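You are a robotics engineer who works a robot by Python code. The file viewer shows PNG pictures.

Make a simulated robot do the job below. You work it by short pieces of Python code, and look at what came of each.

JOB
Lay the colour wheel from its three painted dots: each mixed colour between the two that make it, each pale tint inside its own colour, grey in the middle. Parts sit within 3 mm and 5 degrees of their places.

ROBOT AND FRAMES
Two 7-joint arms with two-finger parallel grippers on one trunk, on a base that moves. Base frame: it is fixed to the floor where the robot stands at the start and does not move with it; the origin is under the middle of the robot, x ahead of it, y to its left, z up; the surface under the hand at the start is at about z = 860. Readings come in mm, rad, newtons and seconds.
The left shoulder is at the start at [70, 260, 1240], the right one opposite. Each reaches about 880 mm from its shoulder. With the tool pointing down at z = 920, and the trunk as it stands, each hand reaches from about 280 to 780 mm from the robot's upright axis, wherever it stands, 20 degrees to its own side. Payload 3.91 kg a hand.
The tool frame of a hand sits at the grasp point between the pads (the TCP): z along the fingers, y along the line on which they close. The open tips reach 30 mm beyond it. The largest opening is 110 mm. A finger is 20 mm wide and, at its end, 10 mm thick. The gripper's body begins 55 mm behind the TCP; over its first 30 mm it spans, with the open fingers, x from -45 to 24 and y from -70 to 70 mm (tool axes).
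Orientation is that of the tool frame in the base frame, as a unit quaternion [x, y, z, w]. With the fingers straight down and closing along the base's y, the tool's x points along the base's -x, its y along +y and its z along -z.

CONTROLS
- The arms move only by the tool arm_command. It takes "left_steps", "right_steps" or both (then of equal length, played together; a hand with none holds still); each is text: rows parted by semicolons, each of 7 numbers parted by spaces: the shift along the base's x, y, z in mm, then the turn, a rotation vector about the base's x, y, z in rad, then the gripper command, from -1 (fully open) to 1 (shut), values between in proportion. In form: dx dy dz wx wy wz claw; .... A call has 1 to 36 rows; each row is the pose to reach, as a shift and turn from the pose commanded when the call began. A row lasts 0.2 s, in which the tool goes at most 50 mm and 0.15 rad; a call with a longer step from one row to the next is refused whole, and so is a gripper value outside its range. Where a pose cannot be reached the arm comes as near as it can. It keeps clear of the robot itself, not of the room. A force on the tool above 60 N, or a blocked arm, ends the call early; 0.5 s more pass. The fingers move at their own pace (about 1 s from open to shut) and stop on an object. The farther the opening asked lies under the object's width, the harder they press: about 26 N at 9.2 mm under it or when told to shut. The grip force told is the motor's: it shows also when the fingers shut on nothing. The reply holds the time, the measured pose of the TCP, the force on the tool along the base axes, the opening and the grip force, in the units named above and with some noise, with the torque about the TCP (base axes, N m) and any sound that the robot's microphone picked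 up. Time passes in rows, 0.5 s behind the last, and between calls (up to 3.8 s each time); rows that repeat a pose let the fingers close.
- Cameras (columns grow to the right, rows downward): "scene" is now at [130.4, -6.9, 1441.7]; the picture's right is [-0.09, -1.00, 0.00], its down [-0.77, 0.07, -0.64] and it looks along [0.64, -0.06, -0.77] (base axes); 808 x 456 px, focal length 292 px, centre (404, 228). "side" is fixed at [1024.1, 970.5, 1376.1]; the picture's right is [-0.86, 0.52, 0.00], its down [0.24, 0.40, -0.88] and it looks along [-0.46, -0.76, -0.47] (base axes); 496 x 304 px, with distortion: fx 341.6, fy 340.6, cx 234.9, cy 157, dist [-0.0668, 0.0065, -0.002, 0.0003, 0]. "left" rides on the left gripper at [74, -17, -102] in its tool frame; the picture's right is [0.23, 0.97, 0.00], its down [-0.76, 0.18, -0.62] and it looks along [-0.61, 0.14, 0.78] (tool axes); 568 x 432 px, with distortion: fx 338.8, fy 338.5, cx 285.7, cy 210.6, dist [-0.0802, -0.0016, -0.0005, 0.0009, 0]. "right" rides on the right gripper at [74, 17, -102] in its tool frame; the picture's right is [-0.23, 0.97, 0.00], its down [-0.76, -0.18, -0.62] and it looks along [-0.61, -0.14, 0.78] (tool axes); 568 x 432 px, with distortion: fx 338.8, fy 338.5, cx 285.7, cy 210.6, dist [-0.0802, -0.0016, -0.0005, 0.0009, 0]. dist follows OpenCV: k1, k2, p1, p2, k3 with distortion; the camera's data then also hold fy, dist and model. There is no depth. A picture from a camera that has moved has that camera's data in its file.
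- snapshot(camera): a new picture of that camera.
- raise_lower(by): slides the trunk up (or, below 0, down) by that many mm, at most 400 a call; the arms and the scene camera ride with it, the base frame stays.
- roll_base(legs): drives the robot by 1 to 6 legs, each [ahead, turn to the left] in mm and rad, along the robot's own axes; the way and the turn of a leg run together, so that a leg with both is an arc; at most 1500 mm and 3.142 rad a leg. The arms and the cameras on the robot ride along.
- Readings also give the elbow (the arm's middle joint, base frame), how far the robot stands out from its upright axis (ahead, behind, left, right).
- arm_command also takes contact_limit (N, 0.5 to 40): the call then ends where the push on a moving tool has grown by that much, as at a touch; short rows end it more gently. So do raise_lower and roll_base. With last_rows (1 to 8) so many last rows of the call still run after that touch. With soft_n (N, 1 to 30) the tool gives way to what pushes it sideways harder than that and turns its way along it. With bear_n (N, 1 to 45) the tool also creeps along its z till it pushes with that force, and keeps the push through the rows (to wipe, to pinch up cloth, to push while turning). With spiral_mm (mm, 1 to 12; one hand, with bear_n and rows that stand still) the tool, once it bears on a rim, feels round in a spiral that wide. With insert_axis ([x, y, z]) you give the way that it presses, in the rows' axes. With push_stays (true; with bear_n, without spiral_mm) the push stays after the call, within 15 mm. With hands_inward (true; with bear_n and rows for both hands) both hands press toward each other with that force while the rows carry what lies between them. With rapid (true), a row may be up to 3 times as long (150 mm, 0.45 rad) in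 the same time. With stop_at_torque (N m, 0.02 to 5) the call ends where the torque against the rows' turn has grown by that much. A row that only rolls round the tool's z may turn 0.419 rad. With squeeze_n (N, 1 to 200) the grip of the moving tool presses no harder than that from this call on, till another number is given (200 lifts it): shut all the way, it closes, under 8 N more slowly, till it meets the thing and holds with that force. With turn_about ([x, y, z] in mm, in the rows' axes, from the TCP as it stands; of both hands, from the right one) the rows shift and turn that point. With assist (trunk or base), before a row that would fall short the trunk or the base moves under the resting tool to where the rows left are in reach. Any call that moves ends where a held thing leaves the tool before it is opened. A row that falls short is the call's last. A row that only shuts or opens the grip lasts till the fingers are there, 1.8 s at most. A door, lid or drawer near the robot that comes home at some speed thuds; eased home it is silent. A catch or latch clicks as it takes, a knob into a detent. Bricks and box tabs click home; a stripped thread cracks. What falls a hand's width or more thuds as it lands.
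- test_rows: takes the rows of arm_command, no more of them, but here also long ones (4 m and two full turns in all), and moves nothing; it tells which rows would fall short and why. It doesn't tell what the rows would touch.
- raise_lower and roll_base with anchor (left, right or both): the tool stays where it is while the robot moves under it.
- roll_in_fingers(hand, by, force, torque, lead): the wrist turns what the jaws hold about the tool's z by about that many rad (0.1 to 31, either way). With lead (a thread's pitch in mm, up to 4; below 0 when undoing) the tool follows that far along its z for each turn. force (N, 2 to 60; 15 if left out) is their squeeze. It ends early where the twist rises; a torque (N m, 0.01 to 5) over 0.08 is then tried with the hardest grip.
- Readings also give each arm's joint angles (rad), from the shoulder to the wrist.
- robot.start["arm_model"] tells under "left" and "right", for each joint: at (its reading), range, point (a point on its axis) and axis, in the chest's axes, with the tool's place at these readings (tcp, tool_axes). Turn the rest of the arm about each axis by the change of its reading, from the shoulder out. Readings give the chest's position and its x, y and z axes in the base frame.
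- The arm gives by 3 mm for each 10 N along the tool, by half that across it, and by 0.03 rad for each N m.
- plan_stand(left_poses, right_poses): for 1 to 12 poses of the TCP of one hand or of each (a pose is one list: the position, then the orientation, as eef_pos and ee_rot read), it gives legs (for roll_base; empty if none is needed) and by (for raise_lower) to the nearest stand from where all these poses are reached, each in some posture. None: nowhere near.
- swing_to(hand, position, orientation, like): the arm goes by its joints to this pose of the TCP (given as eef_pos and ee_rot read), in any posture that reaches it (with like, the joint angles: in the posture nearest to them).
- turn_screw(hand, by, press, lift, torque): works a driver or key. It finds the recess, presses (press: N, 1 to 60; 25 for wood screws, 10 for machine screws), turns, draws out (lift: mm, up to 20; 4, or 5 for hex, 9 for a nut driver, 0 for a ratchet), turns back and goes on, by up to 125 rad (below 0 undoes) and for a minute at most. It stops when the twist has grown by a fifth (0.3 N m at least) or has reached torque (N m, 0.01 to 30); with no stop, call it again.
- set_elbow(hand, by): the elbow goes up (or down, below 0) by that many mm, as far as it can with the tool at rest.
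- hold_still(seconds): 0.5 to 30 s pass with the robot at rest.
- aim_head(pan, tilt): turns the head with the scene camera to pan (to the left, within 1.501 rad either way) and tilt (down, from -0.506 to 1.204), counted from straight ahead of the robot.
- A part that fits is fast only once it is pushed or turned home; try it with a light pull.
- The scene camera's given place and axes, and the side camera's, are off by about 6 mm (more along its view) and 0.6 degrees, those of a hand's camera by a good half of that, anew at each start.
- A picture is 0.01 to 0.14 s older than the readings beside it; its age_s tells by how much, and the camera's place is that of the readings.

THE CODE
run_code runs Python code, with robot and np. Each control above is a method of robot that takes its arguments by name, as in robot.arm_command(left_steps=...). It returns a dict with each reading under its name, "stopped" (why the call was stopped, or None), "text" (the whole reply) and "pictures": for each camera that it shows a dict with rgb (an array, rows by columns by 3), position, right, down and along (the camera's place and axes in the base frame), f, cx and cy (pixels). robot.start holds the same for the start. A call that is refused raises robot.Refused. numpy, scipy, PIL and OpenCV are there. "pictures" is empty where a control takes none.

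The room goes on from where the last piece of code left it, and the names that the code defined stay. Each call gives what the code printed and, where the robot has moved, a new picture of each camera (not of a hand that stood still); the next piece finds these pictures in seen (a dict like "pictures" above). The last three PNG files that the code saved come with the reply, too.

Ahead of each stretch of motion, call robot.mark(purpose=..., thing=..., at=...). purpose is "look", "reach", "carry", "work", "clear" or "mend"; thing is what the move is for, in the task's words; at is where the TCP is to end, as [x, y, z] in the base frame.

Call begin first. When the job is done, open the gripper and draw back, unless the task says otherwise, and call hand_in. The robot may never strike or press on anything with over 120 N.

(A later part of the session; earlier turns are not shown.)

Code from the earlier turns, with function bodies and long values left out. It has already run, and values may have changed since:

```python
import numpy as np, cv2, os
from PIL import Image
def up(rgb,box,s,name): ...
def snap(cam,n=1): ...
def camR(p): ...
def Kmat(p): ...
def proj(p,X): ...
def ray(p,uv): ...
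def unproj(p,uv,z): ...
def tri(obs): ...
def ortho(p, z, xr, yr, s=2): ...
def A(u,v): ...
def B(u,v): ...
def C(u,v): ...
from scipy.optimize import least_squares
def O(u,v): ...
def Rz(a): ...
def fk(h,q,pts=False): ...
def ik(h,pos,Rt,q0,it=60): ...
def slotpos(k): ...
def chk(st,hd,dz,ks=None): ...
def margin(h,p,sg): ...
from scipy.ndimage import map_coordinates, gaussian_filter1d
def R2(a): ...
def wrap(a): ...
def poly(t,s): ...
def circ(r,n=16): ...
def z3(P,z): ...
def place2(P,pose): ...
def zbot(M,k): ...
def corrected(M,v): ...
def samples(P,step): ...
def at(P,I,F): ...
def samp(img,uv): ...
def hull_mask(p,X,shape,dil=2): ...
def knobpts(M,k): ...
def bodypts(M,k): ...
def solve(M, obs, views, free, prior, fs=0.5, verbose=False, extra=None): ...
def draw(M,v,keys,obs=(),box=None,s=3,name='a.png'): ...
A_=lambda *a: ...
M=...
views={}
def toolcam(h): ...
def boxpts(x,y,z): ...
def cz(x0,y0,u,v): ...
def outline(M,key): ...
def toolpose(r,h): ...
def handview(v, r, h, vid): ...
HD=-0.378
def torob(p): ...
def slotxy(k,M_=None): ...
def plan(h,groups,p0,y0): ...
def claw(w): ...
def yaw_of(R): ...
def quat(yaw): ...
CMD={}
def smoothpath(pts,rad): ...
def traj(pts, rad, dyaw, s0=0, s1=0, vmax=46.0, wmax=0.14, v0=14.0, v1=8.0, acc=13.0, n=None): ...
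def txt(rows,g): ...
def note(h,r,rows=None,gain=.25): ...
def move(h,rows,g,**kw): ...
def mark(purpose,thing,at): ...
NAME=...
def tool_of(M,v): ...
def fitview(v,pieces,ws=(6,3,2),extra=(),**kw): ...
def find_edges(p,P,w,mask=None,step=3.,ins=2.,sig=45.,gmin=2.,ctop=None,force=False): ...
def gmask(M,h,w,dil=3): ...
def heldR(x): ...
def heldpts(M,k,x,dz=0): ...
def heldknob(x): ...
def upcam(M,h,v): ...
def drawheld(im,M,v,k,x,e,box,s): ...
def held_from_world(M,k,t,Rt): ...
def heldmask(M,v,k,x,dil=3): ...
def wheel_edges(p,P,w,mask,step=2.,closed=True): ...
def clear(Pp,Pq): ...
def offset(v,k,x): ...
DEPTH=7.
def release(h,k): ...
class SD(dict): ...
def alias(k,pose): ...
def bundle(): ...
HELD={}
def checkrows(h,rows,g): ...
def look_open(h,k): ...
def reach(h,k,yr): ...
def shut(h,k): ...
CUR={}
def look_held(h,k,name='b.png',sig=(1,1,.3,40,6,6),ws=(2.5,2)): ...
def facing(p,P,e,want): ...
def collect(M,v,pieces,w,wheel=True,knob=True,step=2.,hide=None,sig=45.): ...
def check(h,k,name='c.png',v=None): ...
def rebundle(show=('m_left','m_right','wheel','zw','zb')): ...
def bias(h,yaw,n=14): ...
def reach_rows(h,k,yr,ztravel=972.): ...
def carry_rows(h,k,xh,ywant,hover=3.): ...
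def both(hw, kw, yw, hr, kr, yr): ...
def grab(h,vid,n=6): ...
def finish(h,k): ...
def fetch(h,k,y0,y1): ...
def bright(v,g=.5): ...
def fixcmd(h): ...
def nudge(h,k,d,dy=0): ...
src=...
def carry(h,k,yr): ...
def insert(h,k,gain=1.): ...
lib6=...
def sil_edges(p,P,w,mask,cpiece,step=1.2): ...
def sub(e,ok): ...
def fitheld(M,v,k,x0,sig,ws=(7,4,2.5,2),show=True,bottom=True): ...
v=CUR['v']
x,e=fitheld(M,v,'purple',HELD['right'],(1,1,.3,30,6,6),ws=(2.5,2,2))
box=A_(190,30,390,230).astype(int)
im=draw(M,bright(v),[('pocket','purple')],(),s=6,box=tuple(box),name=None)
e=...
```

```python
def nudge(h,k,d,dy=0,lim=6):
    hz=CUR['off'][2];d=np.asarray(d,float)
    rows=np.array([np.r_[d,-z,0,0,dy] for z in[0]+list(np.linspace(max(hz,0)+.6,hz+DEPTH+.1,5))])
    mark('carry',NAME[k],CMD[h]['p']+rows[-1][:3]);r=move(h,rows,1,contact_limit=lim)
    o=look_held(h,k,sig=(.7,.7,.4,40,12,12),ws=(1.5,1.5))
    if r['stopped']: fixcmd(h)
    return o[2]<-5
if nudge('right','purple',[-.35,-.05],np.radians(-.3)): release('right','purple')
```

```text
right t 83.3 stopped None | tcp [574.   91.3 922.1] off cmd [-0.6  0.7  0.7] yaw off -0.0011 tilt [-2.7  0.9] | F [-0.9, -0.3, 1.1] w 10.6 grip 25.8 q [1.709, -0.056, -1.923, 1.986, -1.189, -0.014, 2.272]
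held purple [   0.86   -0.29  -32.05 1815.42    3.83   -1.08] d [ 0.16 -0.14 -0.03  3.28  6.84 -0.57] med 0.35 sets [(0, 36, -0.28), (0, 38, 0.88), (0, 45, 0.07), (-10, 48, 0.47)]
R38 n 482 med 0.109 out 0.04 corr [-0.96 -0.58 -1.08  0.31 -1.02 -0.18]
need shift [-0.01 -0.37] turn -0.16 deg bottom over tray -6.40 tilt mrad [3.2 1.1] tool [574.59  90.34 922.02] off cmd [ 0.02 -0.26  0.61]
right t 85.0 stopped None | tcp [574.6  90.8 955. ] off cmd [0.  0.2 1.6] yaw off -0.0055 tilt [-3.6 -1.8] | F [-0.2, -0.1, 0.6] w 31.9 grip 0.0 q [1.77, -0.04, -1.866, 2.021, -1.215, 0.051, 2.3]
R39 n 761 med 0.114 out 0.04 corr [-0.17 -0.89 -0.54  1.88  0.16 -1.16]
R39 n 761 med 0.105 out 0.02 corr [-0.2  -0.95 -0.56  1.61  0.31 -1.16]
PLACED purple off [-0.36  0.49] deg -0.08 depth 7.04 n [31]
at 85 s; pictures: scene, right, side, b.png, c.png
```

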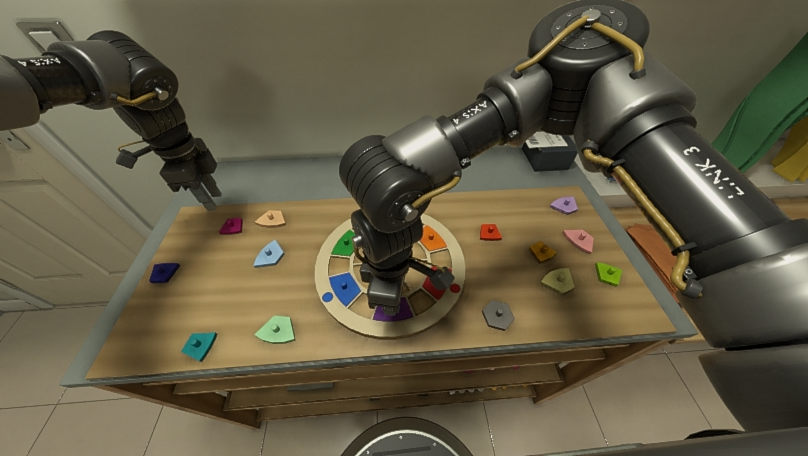

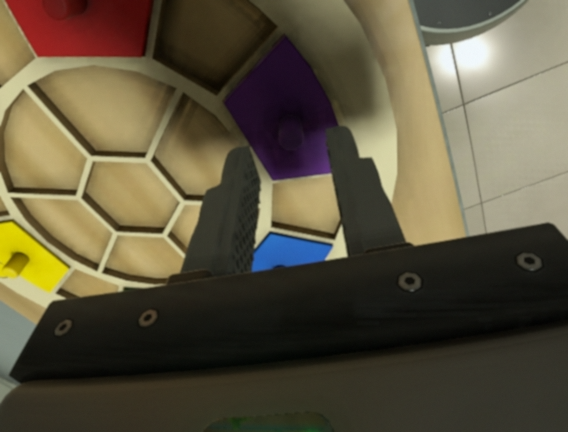

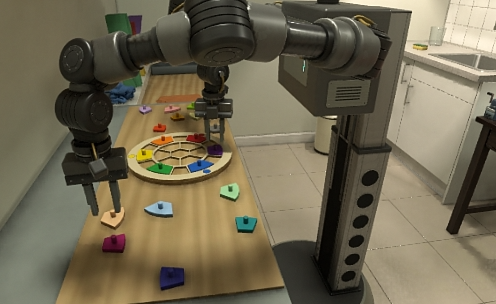

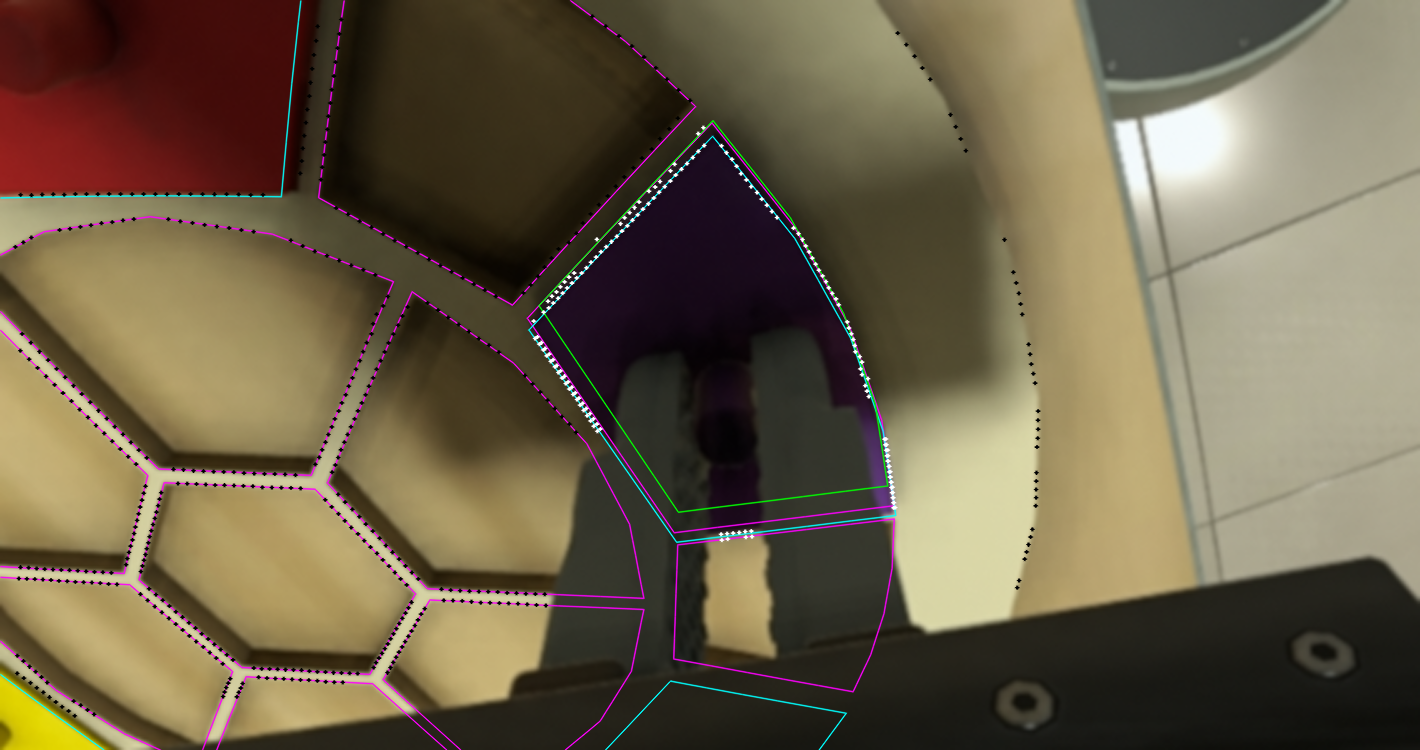

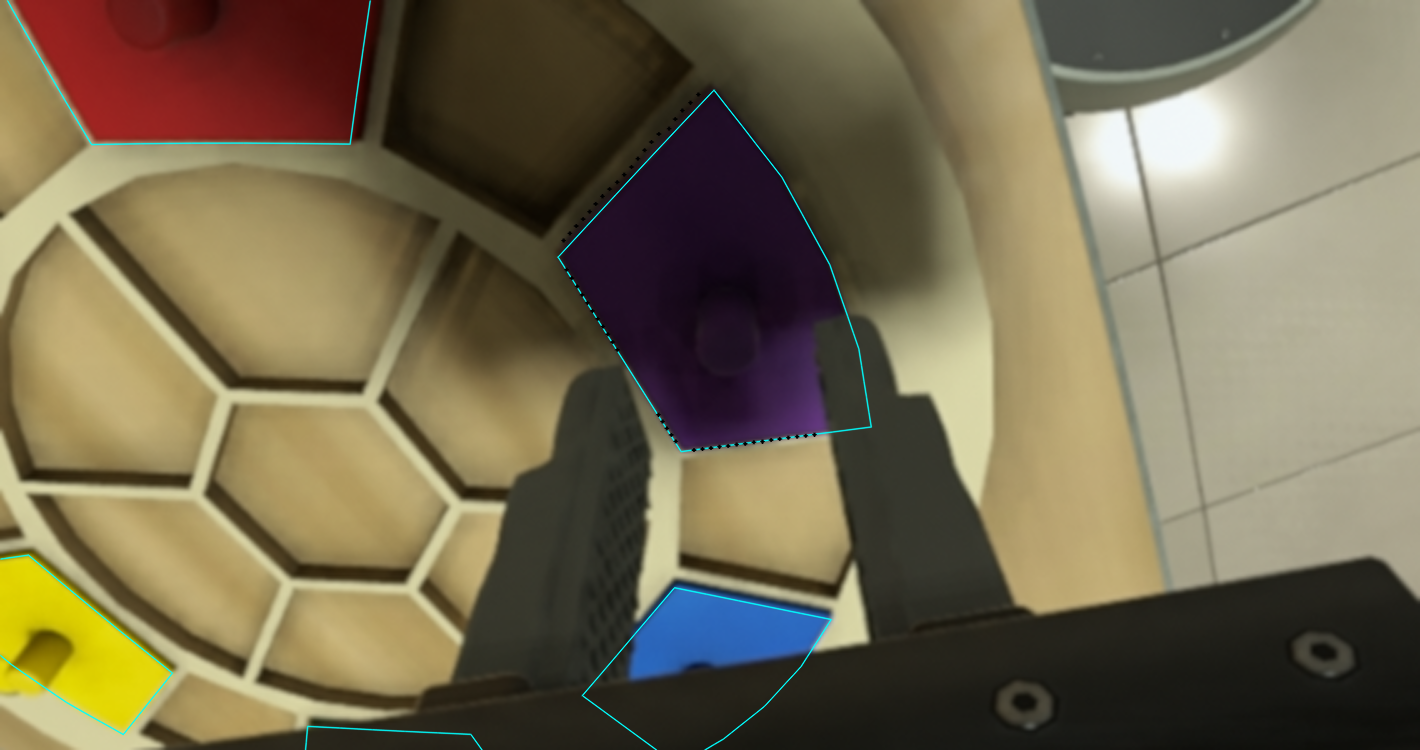

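```python
def insert(h,k,gain=1.):
    d,dy,hz=CUR['off'];tot=hz+DEPTH+.1;d=d*gain;HELD[h]=CUR[h]
    zs=[max(hz-2.2,0)*.7,max(hz-1.2,0.2)]+list(np.linspace(hz+.5,tot,5))
    rows=np.array([np.r_[d,-z,0,0,dy] for z in zs])
    r=move(h,rows,1,contact_limit=6)
    o=look_held(h,k,sig=(.7,.7,.4,40,12,12),ws=(1.5,1.5))
    if r['stopped']: fixcmd(h)
    return o[2]<-5
def finish(h,k):
    d,dy,hz=CUR['off'];assert np.linalg.norm(d)<3.5 and abs(dy)<.05 and .3<hz<6
    if not insert(h,k,.9): print('NOT IN');return False
    release(h,k);return True
def carry(h,k,yr):
    rows,tg=carry_rows(h,k,HELD[h],HD+yr);assert checkrows(h,rows,1)
    mark('carry',NAME[k],tg-[0,0,10]);r=move(h,rows,1);print(len(rows),'rows');assert not r['stopped']
    return look_held(h,k,sig=(.3,.3,.2,10,5,5))
fetch('right','lime',.9,1.91)
```

```text
right t 88.7 stopped None | tcp [ 442.1 -371.7  909.5] off cmd [0.3 0.3 0.7] yaw off -0.0044 tilt [-2.4  1.4] | F [-0.1, 0.2, 0.1] w 31.9 grip 0.2 q [1.81, 1.173, -2.159, 1.888, -1.194, -0.026, 1.36]
16 rows
R40 n 61 med 0.265 out 0.05 corr [-0.92 -1.1  -0.54  0.34  0.17 -0.34]
R40 n 79 med 0.155 out 0.11 corr [-0.27 -1.02  0.21  0.51 -0.1  -0.15]
piece in tool [   -0.3      0.96   -31.66 -1404.62     1.74    -2.24] off cmd [ 0.56 -0.06 -0.77]
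right t 89.4 stopped None | tcp [ 442.3 -371.9  909.3] off cmd [0.5 0.1 0.5] yaw off -0.0044 tilt [-2.4  1.4] | F [-0.1, 0.0, 0.6] w 10.5 grip 26.1 q [1.808, 1.173, -2.159, 1.887, -1.194, -0.026, 1.36]
held lime [   -0.09    -0.31   -31.83 -1393.75    -0.07    -7.5 ] d [ 0.21 -0.31 -0.17 10.87 -1.81 -5.26] med 0.27 sets [(0, 23, 0.13), (0, 23, 0.01), (0, 34, -0.19), (-10, 60, 1.2)]
right t 93.5 stopped None | tcp [791.6  62.6 931.3] off cmd [-0.6 -0.3  0.1] yaw off -0.0006 tilt [-1.5 -4.2] | F [0.6, -0.6, 0.4] w 10.5 grip 26.2 q [1.684, -0.314, -2.138, 0.859, -1.159, 0.463, 0.911]
19 rows
held lime [    0.46    -0.33   -31.78 -1398.31     0.48    -5.48] d [ 0.55 -0.02  0.05 -4.57  0.55  2.02] med 0.29 sets [(0, 22, 0.11), (0, 22, 0.3), (0, 34, 0.35), (-10, 60, 0.03)]
R42 n 398 med 0.127 out 0.0 corr [ 0.21 -1.43 -0.91  0.73 -0.98 -0.97]
need shift [ 0.13 -0.55] turn 0.32 deg bottom over tray 3.36 tilt mrad [-4.7 -2.4] tool [791.93  62.39 931.51] off cmd [-0.3  -0.55  0.32]
at 94 s; pictures: scene, right, side, a.png, b.png
```

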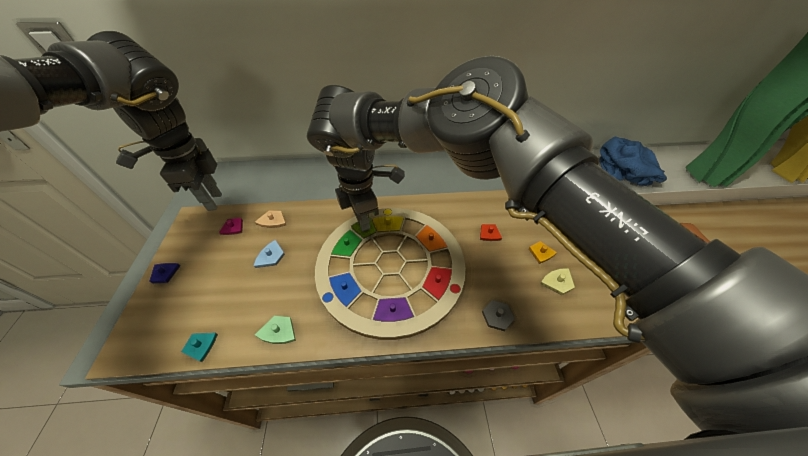

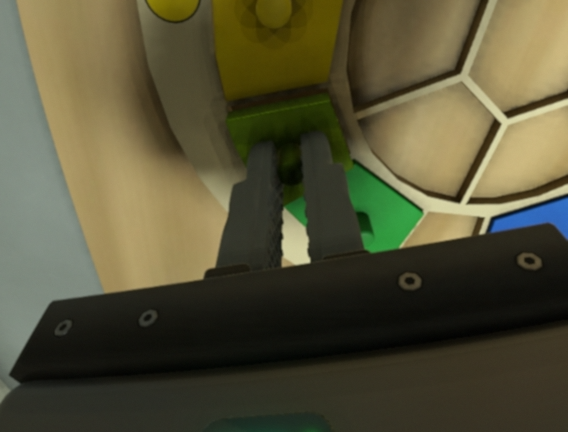

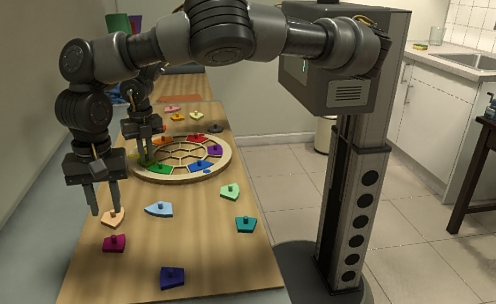

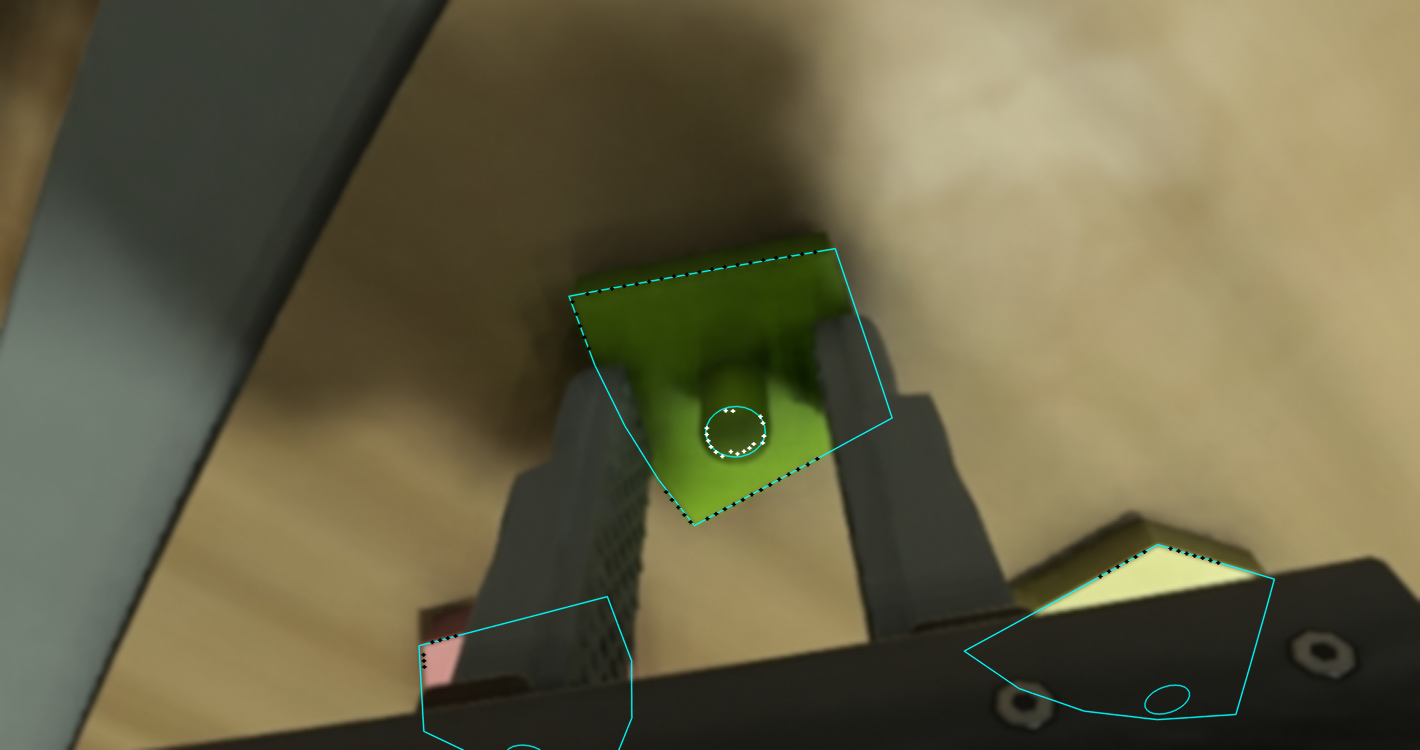

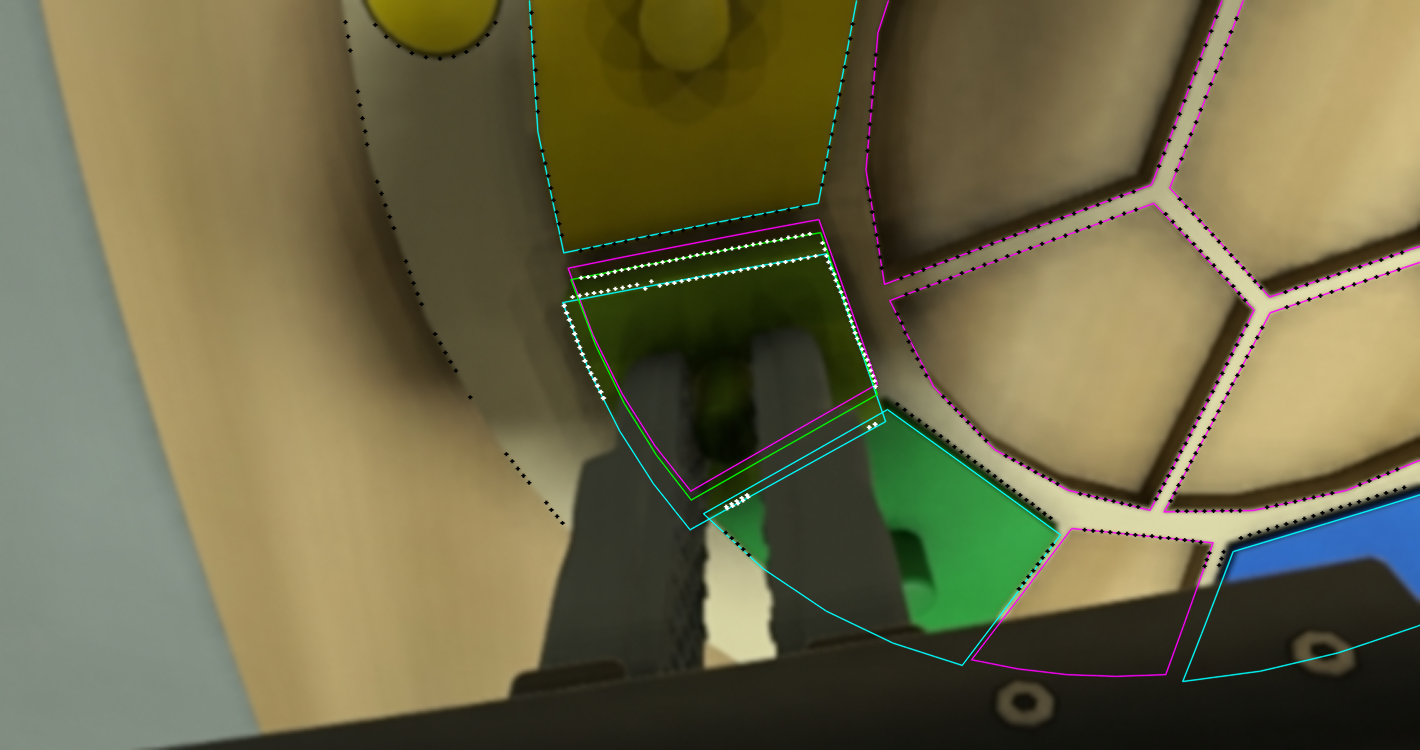

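```python
if finish('right','lime'): fetch('right','verm',.7,2.37)
```

```text
right t 95.2 stopped None | tcp [792.3  62.7 922.9] off cmd [-0.   0.3  2.2] yaw off -0.0061 tilt [0. 0.] | F [0.2, 2.4, 3.5] w 10.5 grip 26.4 q [1.665, -0.316, -2.147, 0.845, -1.148, 0.456, 0.906]
held lime [   -0.      -0.42   -32.   -1395.74    -3.78    -9.61] d [-0.46 -0.09 -0.22  2.58 -4.25 -4.13] med 0.13 sets [(0, 18, 0.05), (0, 23, 0.13), (0, 34, -0.04), (-10, 26, 0.24)]
R43 n 350 med 0.116 out 0.0 corr [ 0.07 -1.5  -0.85  1.16 -1.72 -2.18]
need shift [-0.15  0.57] turn 0.11 deg bottom over tray -6.43 tilt mrad [-8.3 -7.1] tool [792.12  61.66 921.94] off cmd [-0.22 -0.78  1.21]
right t 96.9 stopped None | tcp [791.9  63.8 952.8] off cmd [-0.4  1.4  0.1] yaw off -0.0061 tilt [-0.1 -2.8] | F [0.2, 0.0, -0.4] w 31.8 grip 0.1 q [1.723, -0.307, -2.112, 0.874, -1.189, 0.476, 0.908]
R44 n 480 med 0.143 out 0.02 corr [-0.05 -2.43 -1.47  0.45 -2.06 -1.17]
R44 n 489 med 0.13 out 0.0 corr [-0.08 -2.5  -1.42  0.33 -1.87 -0.8 ]
PLACED lime off [-0.09  0.01] deg 0.05 depth 7.49 n [37]
right t 100.0 stopped None | tcp [ 654.7 -210.   907.8] off cmd [ 0.1  0.2 -0.9] yaw off -0.0006 tilt [0. 0.] | F [-0.8, -1.6, 1.1] w 31.7 grip 0.2 q [1.679, 0.506, -2.0, 1.557, -1.196, 0.099, 1.923]
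13 rows
R45 n 63 med 0.104 out 0.05 corr [-0.96 -0.2  -0.07 -0.16 -0.17 -0.99]
R45 n 70 med 0.125 out 0.13 corr [-0.9  -0.37 -0.13 -0.07 -0.31 -0.25]
piece in tool [  -0.21   -0.08  -31.82 2333.53    0.65   -0.35] off cmd [-0.25  0.01 -0.59]
right t 100.7 stopped None | tcp [ 654.8 -210.   907.9] off cmd [ 0.2  0.2 -0.8] yaw off -0.0006 tilt [0. 0.] | F [-0.3, -0.4, 0.7] w 10.6 grip 25.9 q [1.679, 0.506, -2.0, 1.557, -1.196, 0.099, 1.923]
held verm [   0.47    0.07  -32.14 2328.29   -1.04   -1.37] d [ 0.67  0.07 -0.33 -5.24 -1.69 -1.01] med 0.29 sets [(0, 12, 0.54), (0, 12, 0.91), (0, 31, -0.07), (-10, 70, 0.21)]
right t 104.6 stopped None | tcp [635.8 -57.6 932.5] off cmd [0.2 0.7 1.1] yaw off -0.0003 tilt [ 1.7 -1.1] | F [0.1, 0.1, -0.6] w 10.6 grip 26.3 q [1.782, 0.255, -2.047, 1.836, -1.112, 0.089, 0.757]
18 rows
held verm [   0.42   -0.1   -32.2  2322.15   -1.11   -0.97] d [-0.05 -0.17 -0.06 -6.14 -0.07  0.4 ] med 0.24 sets [(0, 12, 0.3), (0, 24, -0.56), (-10, 73, 0.13)]
R47 n 514 med 0.122 out 0.02 corr [-0.32 -1.9  -1.23  1.48  0.1  -1.81]
need shift [-0.63  0.56] turn 0.33 deg bottom over tray 3.37 tilt mrad [-2.9 -2. ] tool [636.1  -59.38 931.94] off cmd [ 0.49 -1.08  0.5 ]
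at 105 s; pictures: scene, right, side, c.png, a.png, b.png
```

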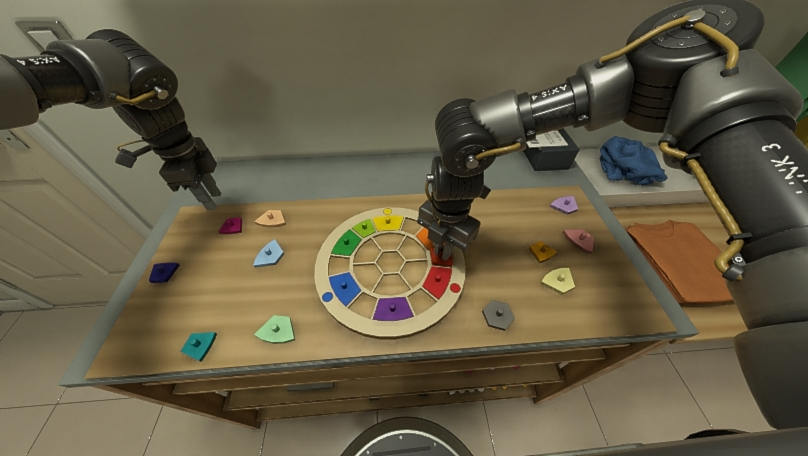

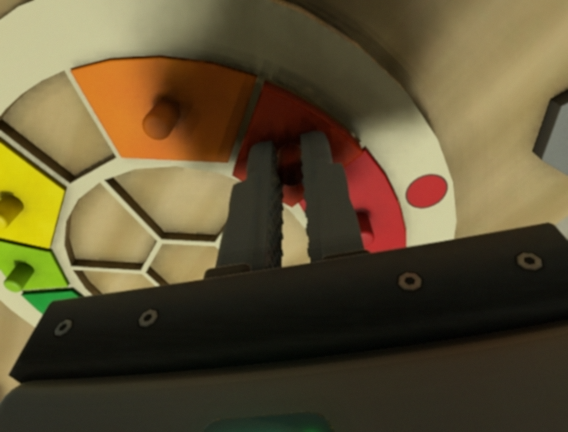

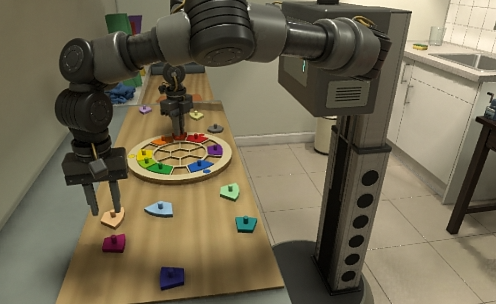

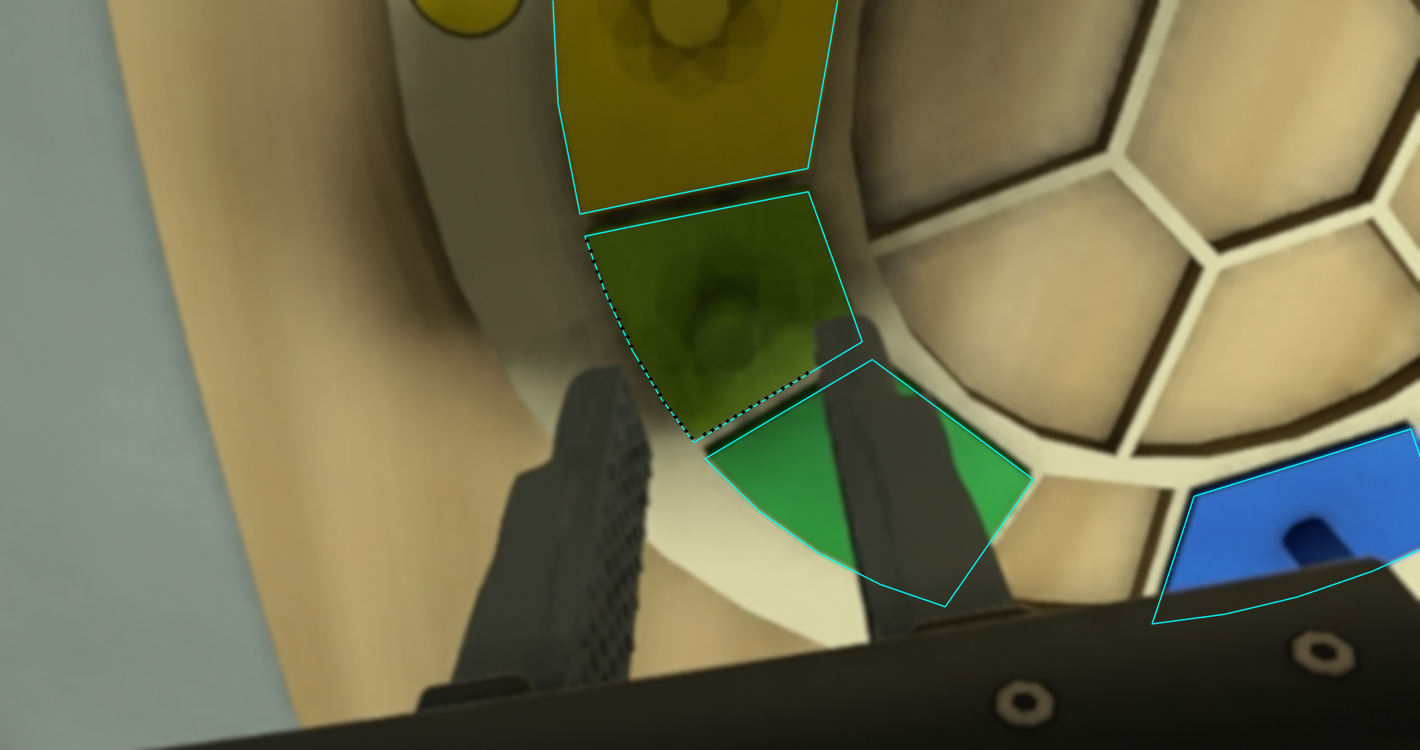

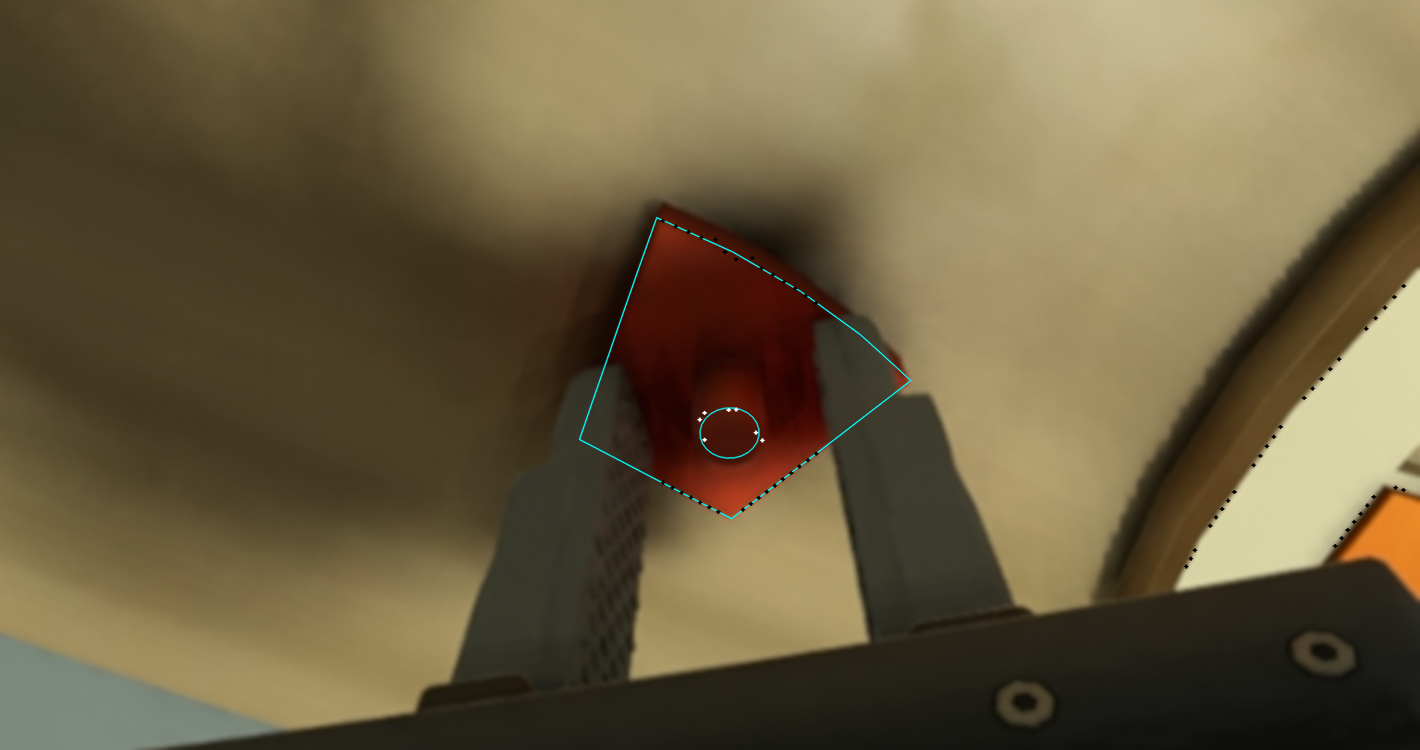

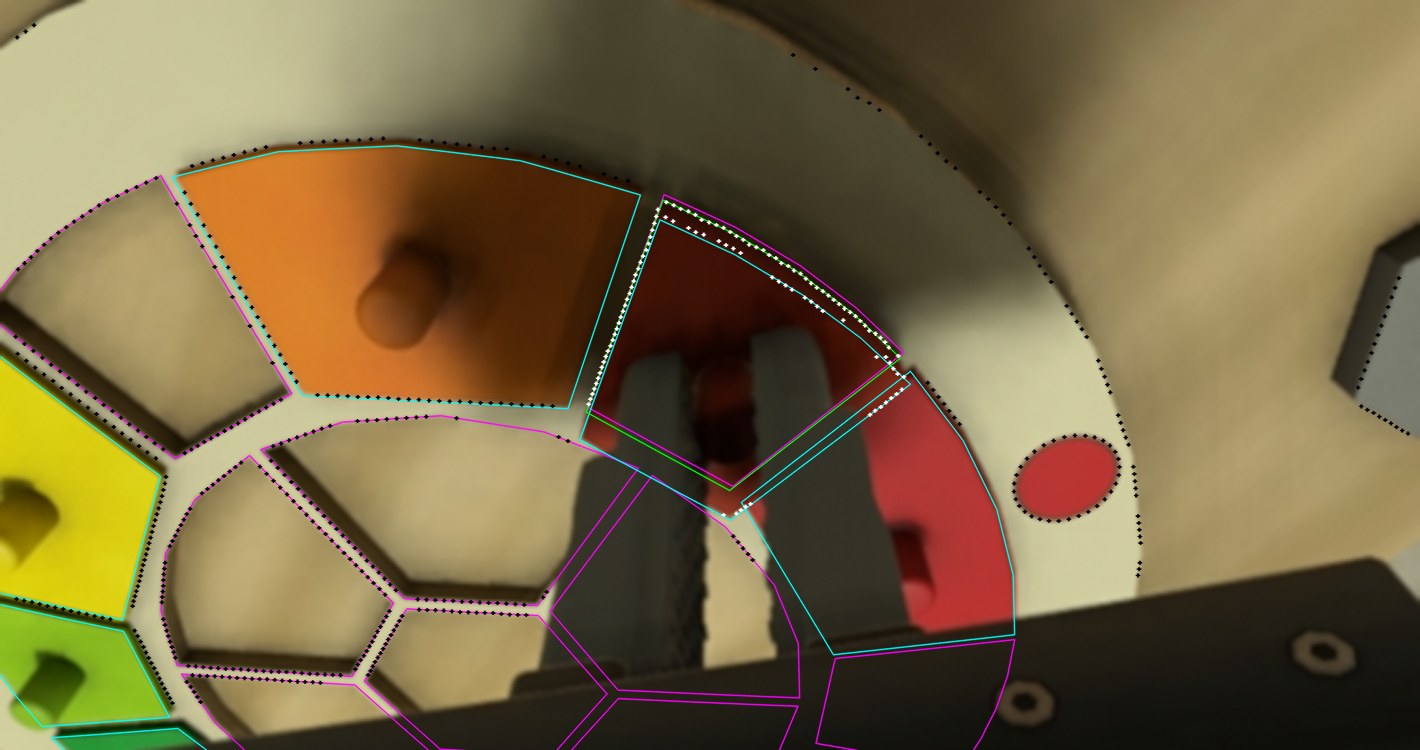

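```python
exec(lib6.replace("if eb: E.append((eb,-10,.7))","if eb: eb['uv']=eb['uv']+BOFF[h]*eb['n'];E.append((eb,-10,.6))"));BOFF={'right':.9,'left':.5}
for vid,k,x0 in(('R41','lime',A_(-.3,0,-31.8,-1400,0,-3)),('R42','lime',A_(-.3,0,-31.8,-1400,0,-3)),('R46','verm',A_(-.2,0,-31.9,2330,0,0)),('R47','verm',A_(-.2,0,-31.9,2330,0,0)),('L4','red',A_(.8,0,-33,-1193,0,0)),('L13','blue',A_(-.45,0,-32.2,-445,0,0)),('L18','yellow',A_(1.3,0,-32.5,380,0,0))):
    x,e=fitheld(M,views[vid],k,x0,(1,.4,.3,30,5,5),ws=(2.5,2,2))
    if vid=='R47': CUR['right']=x;CUR['off']=offset(views[vid],k,x)
```

```text
held lime [   -0.17    -0.13   -31.72 -1391.6      0.12    -4.77] d [ 0.13 -0.13  0.08  8.4   0.12 -1.77] med 0.2 sets [(0, 24, -0.06), (0, 24, -0.13), (0, 34, -0.15), (-10, 60, 0.42)]
held lime [    0.25    -0.3    -31.69 -1407.76     0.84    -0.93] d [ 0.55 -0.3   0.11 -7.76  0.84  2.07] med 0.52 sets [(0, 22, -0.31), (0, 22, 0.1), (0, 34, 0.41), (-10, 60, -0.54)]
held verm [   0.01   -0.04  -31.95 2328.01    0.84    1.29] d [ 0.21 -0.04 -0.05 -1.99  0.84  1.29] med 0.25 sets [(0, 12, -0.06), (0, 12, 0.32), (0, 31, 0.22), (-10, 74, -0.11)]
held verm [  -0.29   -0.02  -31.81 2314.79   -0.43   -1.26] d [ -0.09  -0.02   0.09 -15.21  -0.43  -1.26] med 0.27 sets [(0, 12, -0.13), (0, 30, -0.38), (-10, 73, -0.01)]
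need shift [-0.84  1.24] turn 0.76 deg bottom over tray 3.76 tilt mrad [-2.2 -2. ] tool [636.1  -59.38 931.94] off cmd [ 0.49 -1.08  0.5 ]
held red [    0.57     0.18   -32.93 -1191.72    -0.37     3.6 ] d [-0.23  0.18  0.07  1.28 -0.37  3.6 ] med 0.14 sets [(0, 61, -0.0), (0, 67, -0.09), (0, 34, 0.14), (-10, 34, -1.36)]
held blue [  -0.73    0.21  -32.16 -444.44   -2.53   -1.83] d [-0.28  0.21  0.04  0.56 -2.53 -1.83] med 0.24 sets [(0, 38, 0.1), (0, 38, -0.3), (0, 74, -0.06), (-10, 72, 0.87)]
held yellow [  1.04   0.25 -32.34 383.32  -0.4    2.74] d [-0.26  0.25  0.16  3.32 -0.4   2.74] med 0.25 sets [(0, 50, 0.03), (0, 54, -0.05), (0, 32, 0.37), (-10, 44, -0.72)]
at 105 s; pictures: none, as the robot has not moved
```

```python
v=CUR['v'];x=A_(-.1,-.05,-31.9,2324,0,0);CUR['right']=x;CUR['off']=offset(v,'verm',x)
box=A_(210,60,390,230).astype(int)
im=draw(M,bright(v),[],(),s=6,box=tuple(box),name='a.png')
im=draw(M,bright(v),[('pocket','verm')],(),s=6,box=tuple(box),name=None);drawheld(im,M,v,'verm',x,dict(uv=np.zeros((1,2))),box,6);Image.fromarray(im).save('b.png')
```

```text
need shift [-0.79  1.07] turn 0.23 deg bottom over tray 3.67 tilt mrad [-2.3 -0.6] tool [636.1  -59.38 931.94] off cmd [ 0.49 -1.08  0.5 ]
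at 105 s; pictures: a.png, b.png
```

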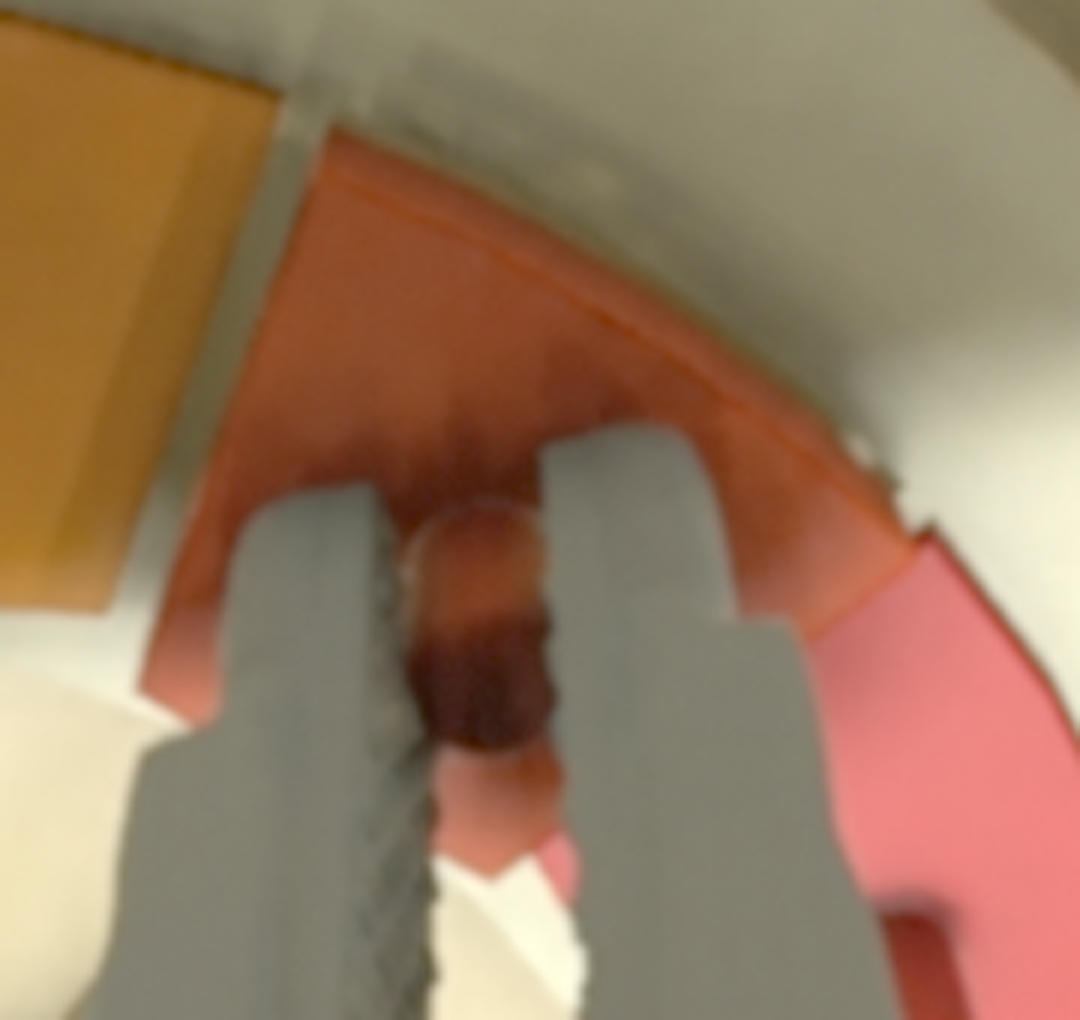

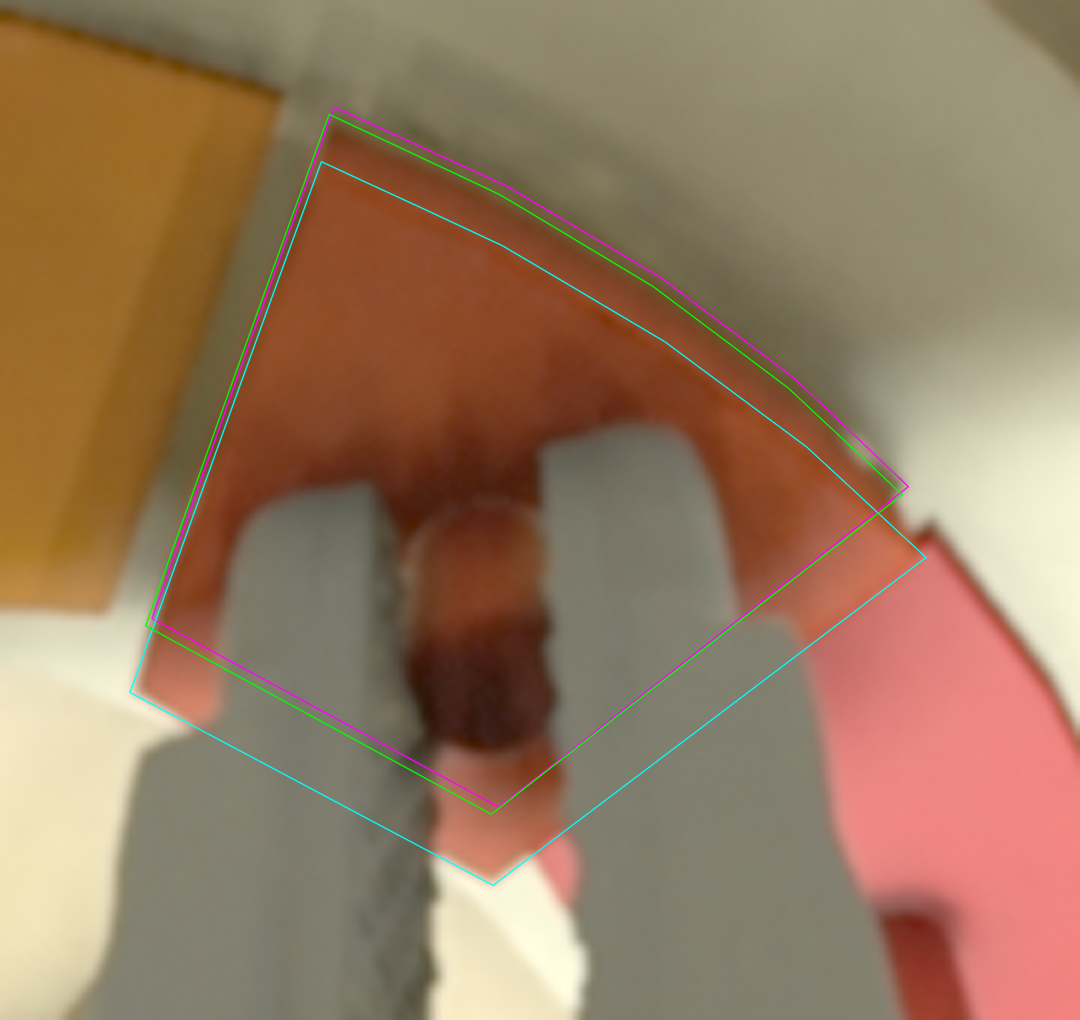

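```python
BOFF={'right':.6,'left':0.}
x=A_(.15,-.05,-31.9,2324,0,0);CUR['right']=x;CUR['off']=offset(v,'verm',x)
if finish('right','verm'): fetch('right','amber',2.1,4.28)
```

```text
need shift [-0.68  0.84] turn 0.23 deg bottom over tray 3.67 tilt mrad [-2.3 -0.6] tool [636.1  -59.38 931.94] off cmd [ 0.49 -1.08  0.5 ]
right t 106.3 stopped None | tcp [634.9 -57.  921.9] off cmd [-0.1  0.5  1.2] yaw off -0.0043 tilt [ 1.7 -1.1] | F [-1.0, 0.2, 1.4] w 10.6 grip 25.8 q [1.77, 0.246, -2.073, 1.831, -1.086, 0.073, 0.759]
held verm [  -0.     -0.19  -32.04 2323.36   -0.05   -1.02] d [-0.15 -0.14 -0.14 -0.64 -0.05 -1.02] med 0.14 sets [(0, 12, 0.1), (0, 37, 0.01), (-10, 34, 0.08)]
R48 n 441 med 0.125 out 0.04 corr [ 0.21 -1.38 -1.81  1.32  0.08 -0.92]
need shift [0.45 0.36] turn 0.29 deg bottom over tray -6.49 tilt mrad [-2.2 -1.7] tool [634.77 -58.83 921.92] off cmd [-0.22 -1.29  1.25]
right t 107.9 stopped None | tcp [634.4 -56.7 952.7] off cmd [-0.6  0.8  0. ] yaw off -0.0043 tilt [ 0.6 -2.8] | F [0.5, -0.2, 0.3] w 31.8 grip 0.1 q [1.826, 0.258, -2.039, 1.861, -1.119, 0.124, 0.777]
R49 n 734 med 0.163 out 0.05 corr [-0.07 -1.43 -1.3   1.08  0.38 -0.81]
R49 n 724 med 0.144 out 0.05 corr [-0.03 -1.45 -1.3   0.97  0.31 -0.83]
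PLACED verm off [-0.13 -0.02] deg 0.04 depth 6.63 n [20]
right t 110.3 stopped None | tcp [ 552.3 -284.5  908.6] off cmd [-0.4 -2.  -0. ] yaw off -0.0040 tilt [ 1.5 -1.3] | F [-0.4, 0.7, 1.2] w 31.8 grip 0.1 q [1.782, 0.803, -2.162, 1.826, -1.11, 0.037, 0.466]
10 rows
R50 n 89 med 0.139 out 0.0 corr [-0.11 -1.19 -0.23  0.52  1.23 -2.45]
R50 n 136 med 0.089 out 0.09 corr [-0.01 -1.4  -0.37  0.39  0.5  -0.84]
piece in tool [   1.     -0.24  -32.13 1455.06    0.49    1.41] off cmd [-0.25 -2.14 -0.17]
right t 111.0 stopped None | tcp [ 552.5 -284.6  909.1] off cmd [-0.2 -2.1  0.5] yaw off -0.0040 tilt [ 0.2 -2.8] | F [-0.6, 0.4, 1.7] w 10.7 grip 25.6 q [1.784, 0.803, -2.162, 1.827, -1.11, 0.037, 0.466]
held amber [   1.01   -0.09  -32.3  1455.82    1.09    1.19] d [ 0.01 -0.09 -0.17  0.76  0.59 -0.22] med 0.12 sets [(0, 42, 0.07), (0, 44, 0.13), (0, 34, 0.01), (-10, 10, 0.36)]
right t 115.7 stopped None | tcp [749.1 -39.2 932.5] off cmd [0.6 2.6 1. ] yaw off -0.0007 tilt [-0.8  1.9] | F [0.7, 0.8, 0.0] w 10.7 grip 26.0 q [1.796, -0.014, -2.217, 1.297, -0.993, 0.386, -1.363]
22 rows
held amber [   0.89   -0.04  -32.34 1456.57    1.56    1.78] d [-0.12  0.05 -0.04  0.75  0.47  0.58] med 0.21 sets [(0, 43, -0.03), (0, 44, 0.14), (0, 34, 0.02), (-10, 34, -0.27)]
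R52 n 539 med 0.068 out 0.0 corr [ 1.78 -0.18 -0.4  -0.11 -0.71  0.11]
need shift [ 0.   -2.59] turn 0.07 deg bottom over tray 3.48 tilt mrad [-0.7  0. ] tool [749.57 -40.24 932.19] off cmd [1.09 1.53 0.72]
at 116 s; pictures: scene, right, side, c.png, a.png, b.png
```

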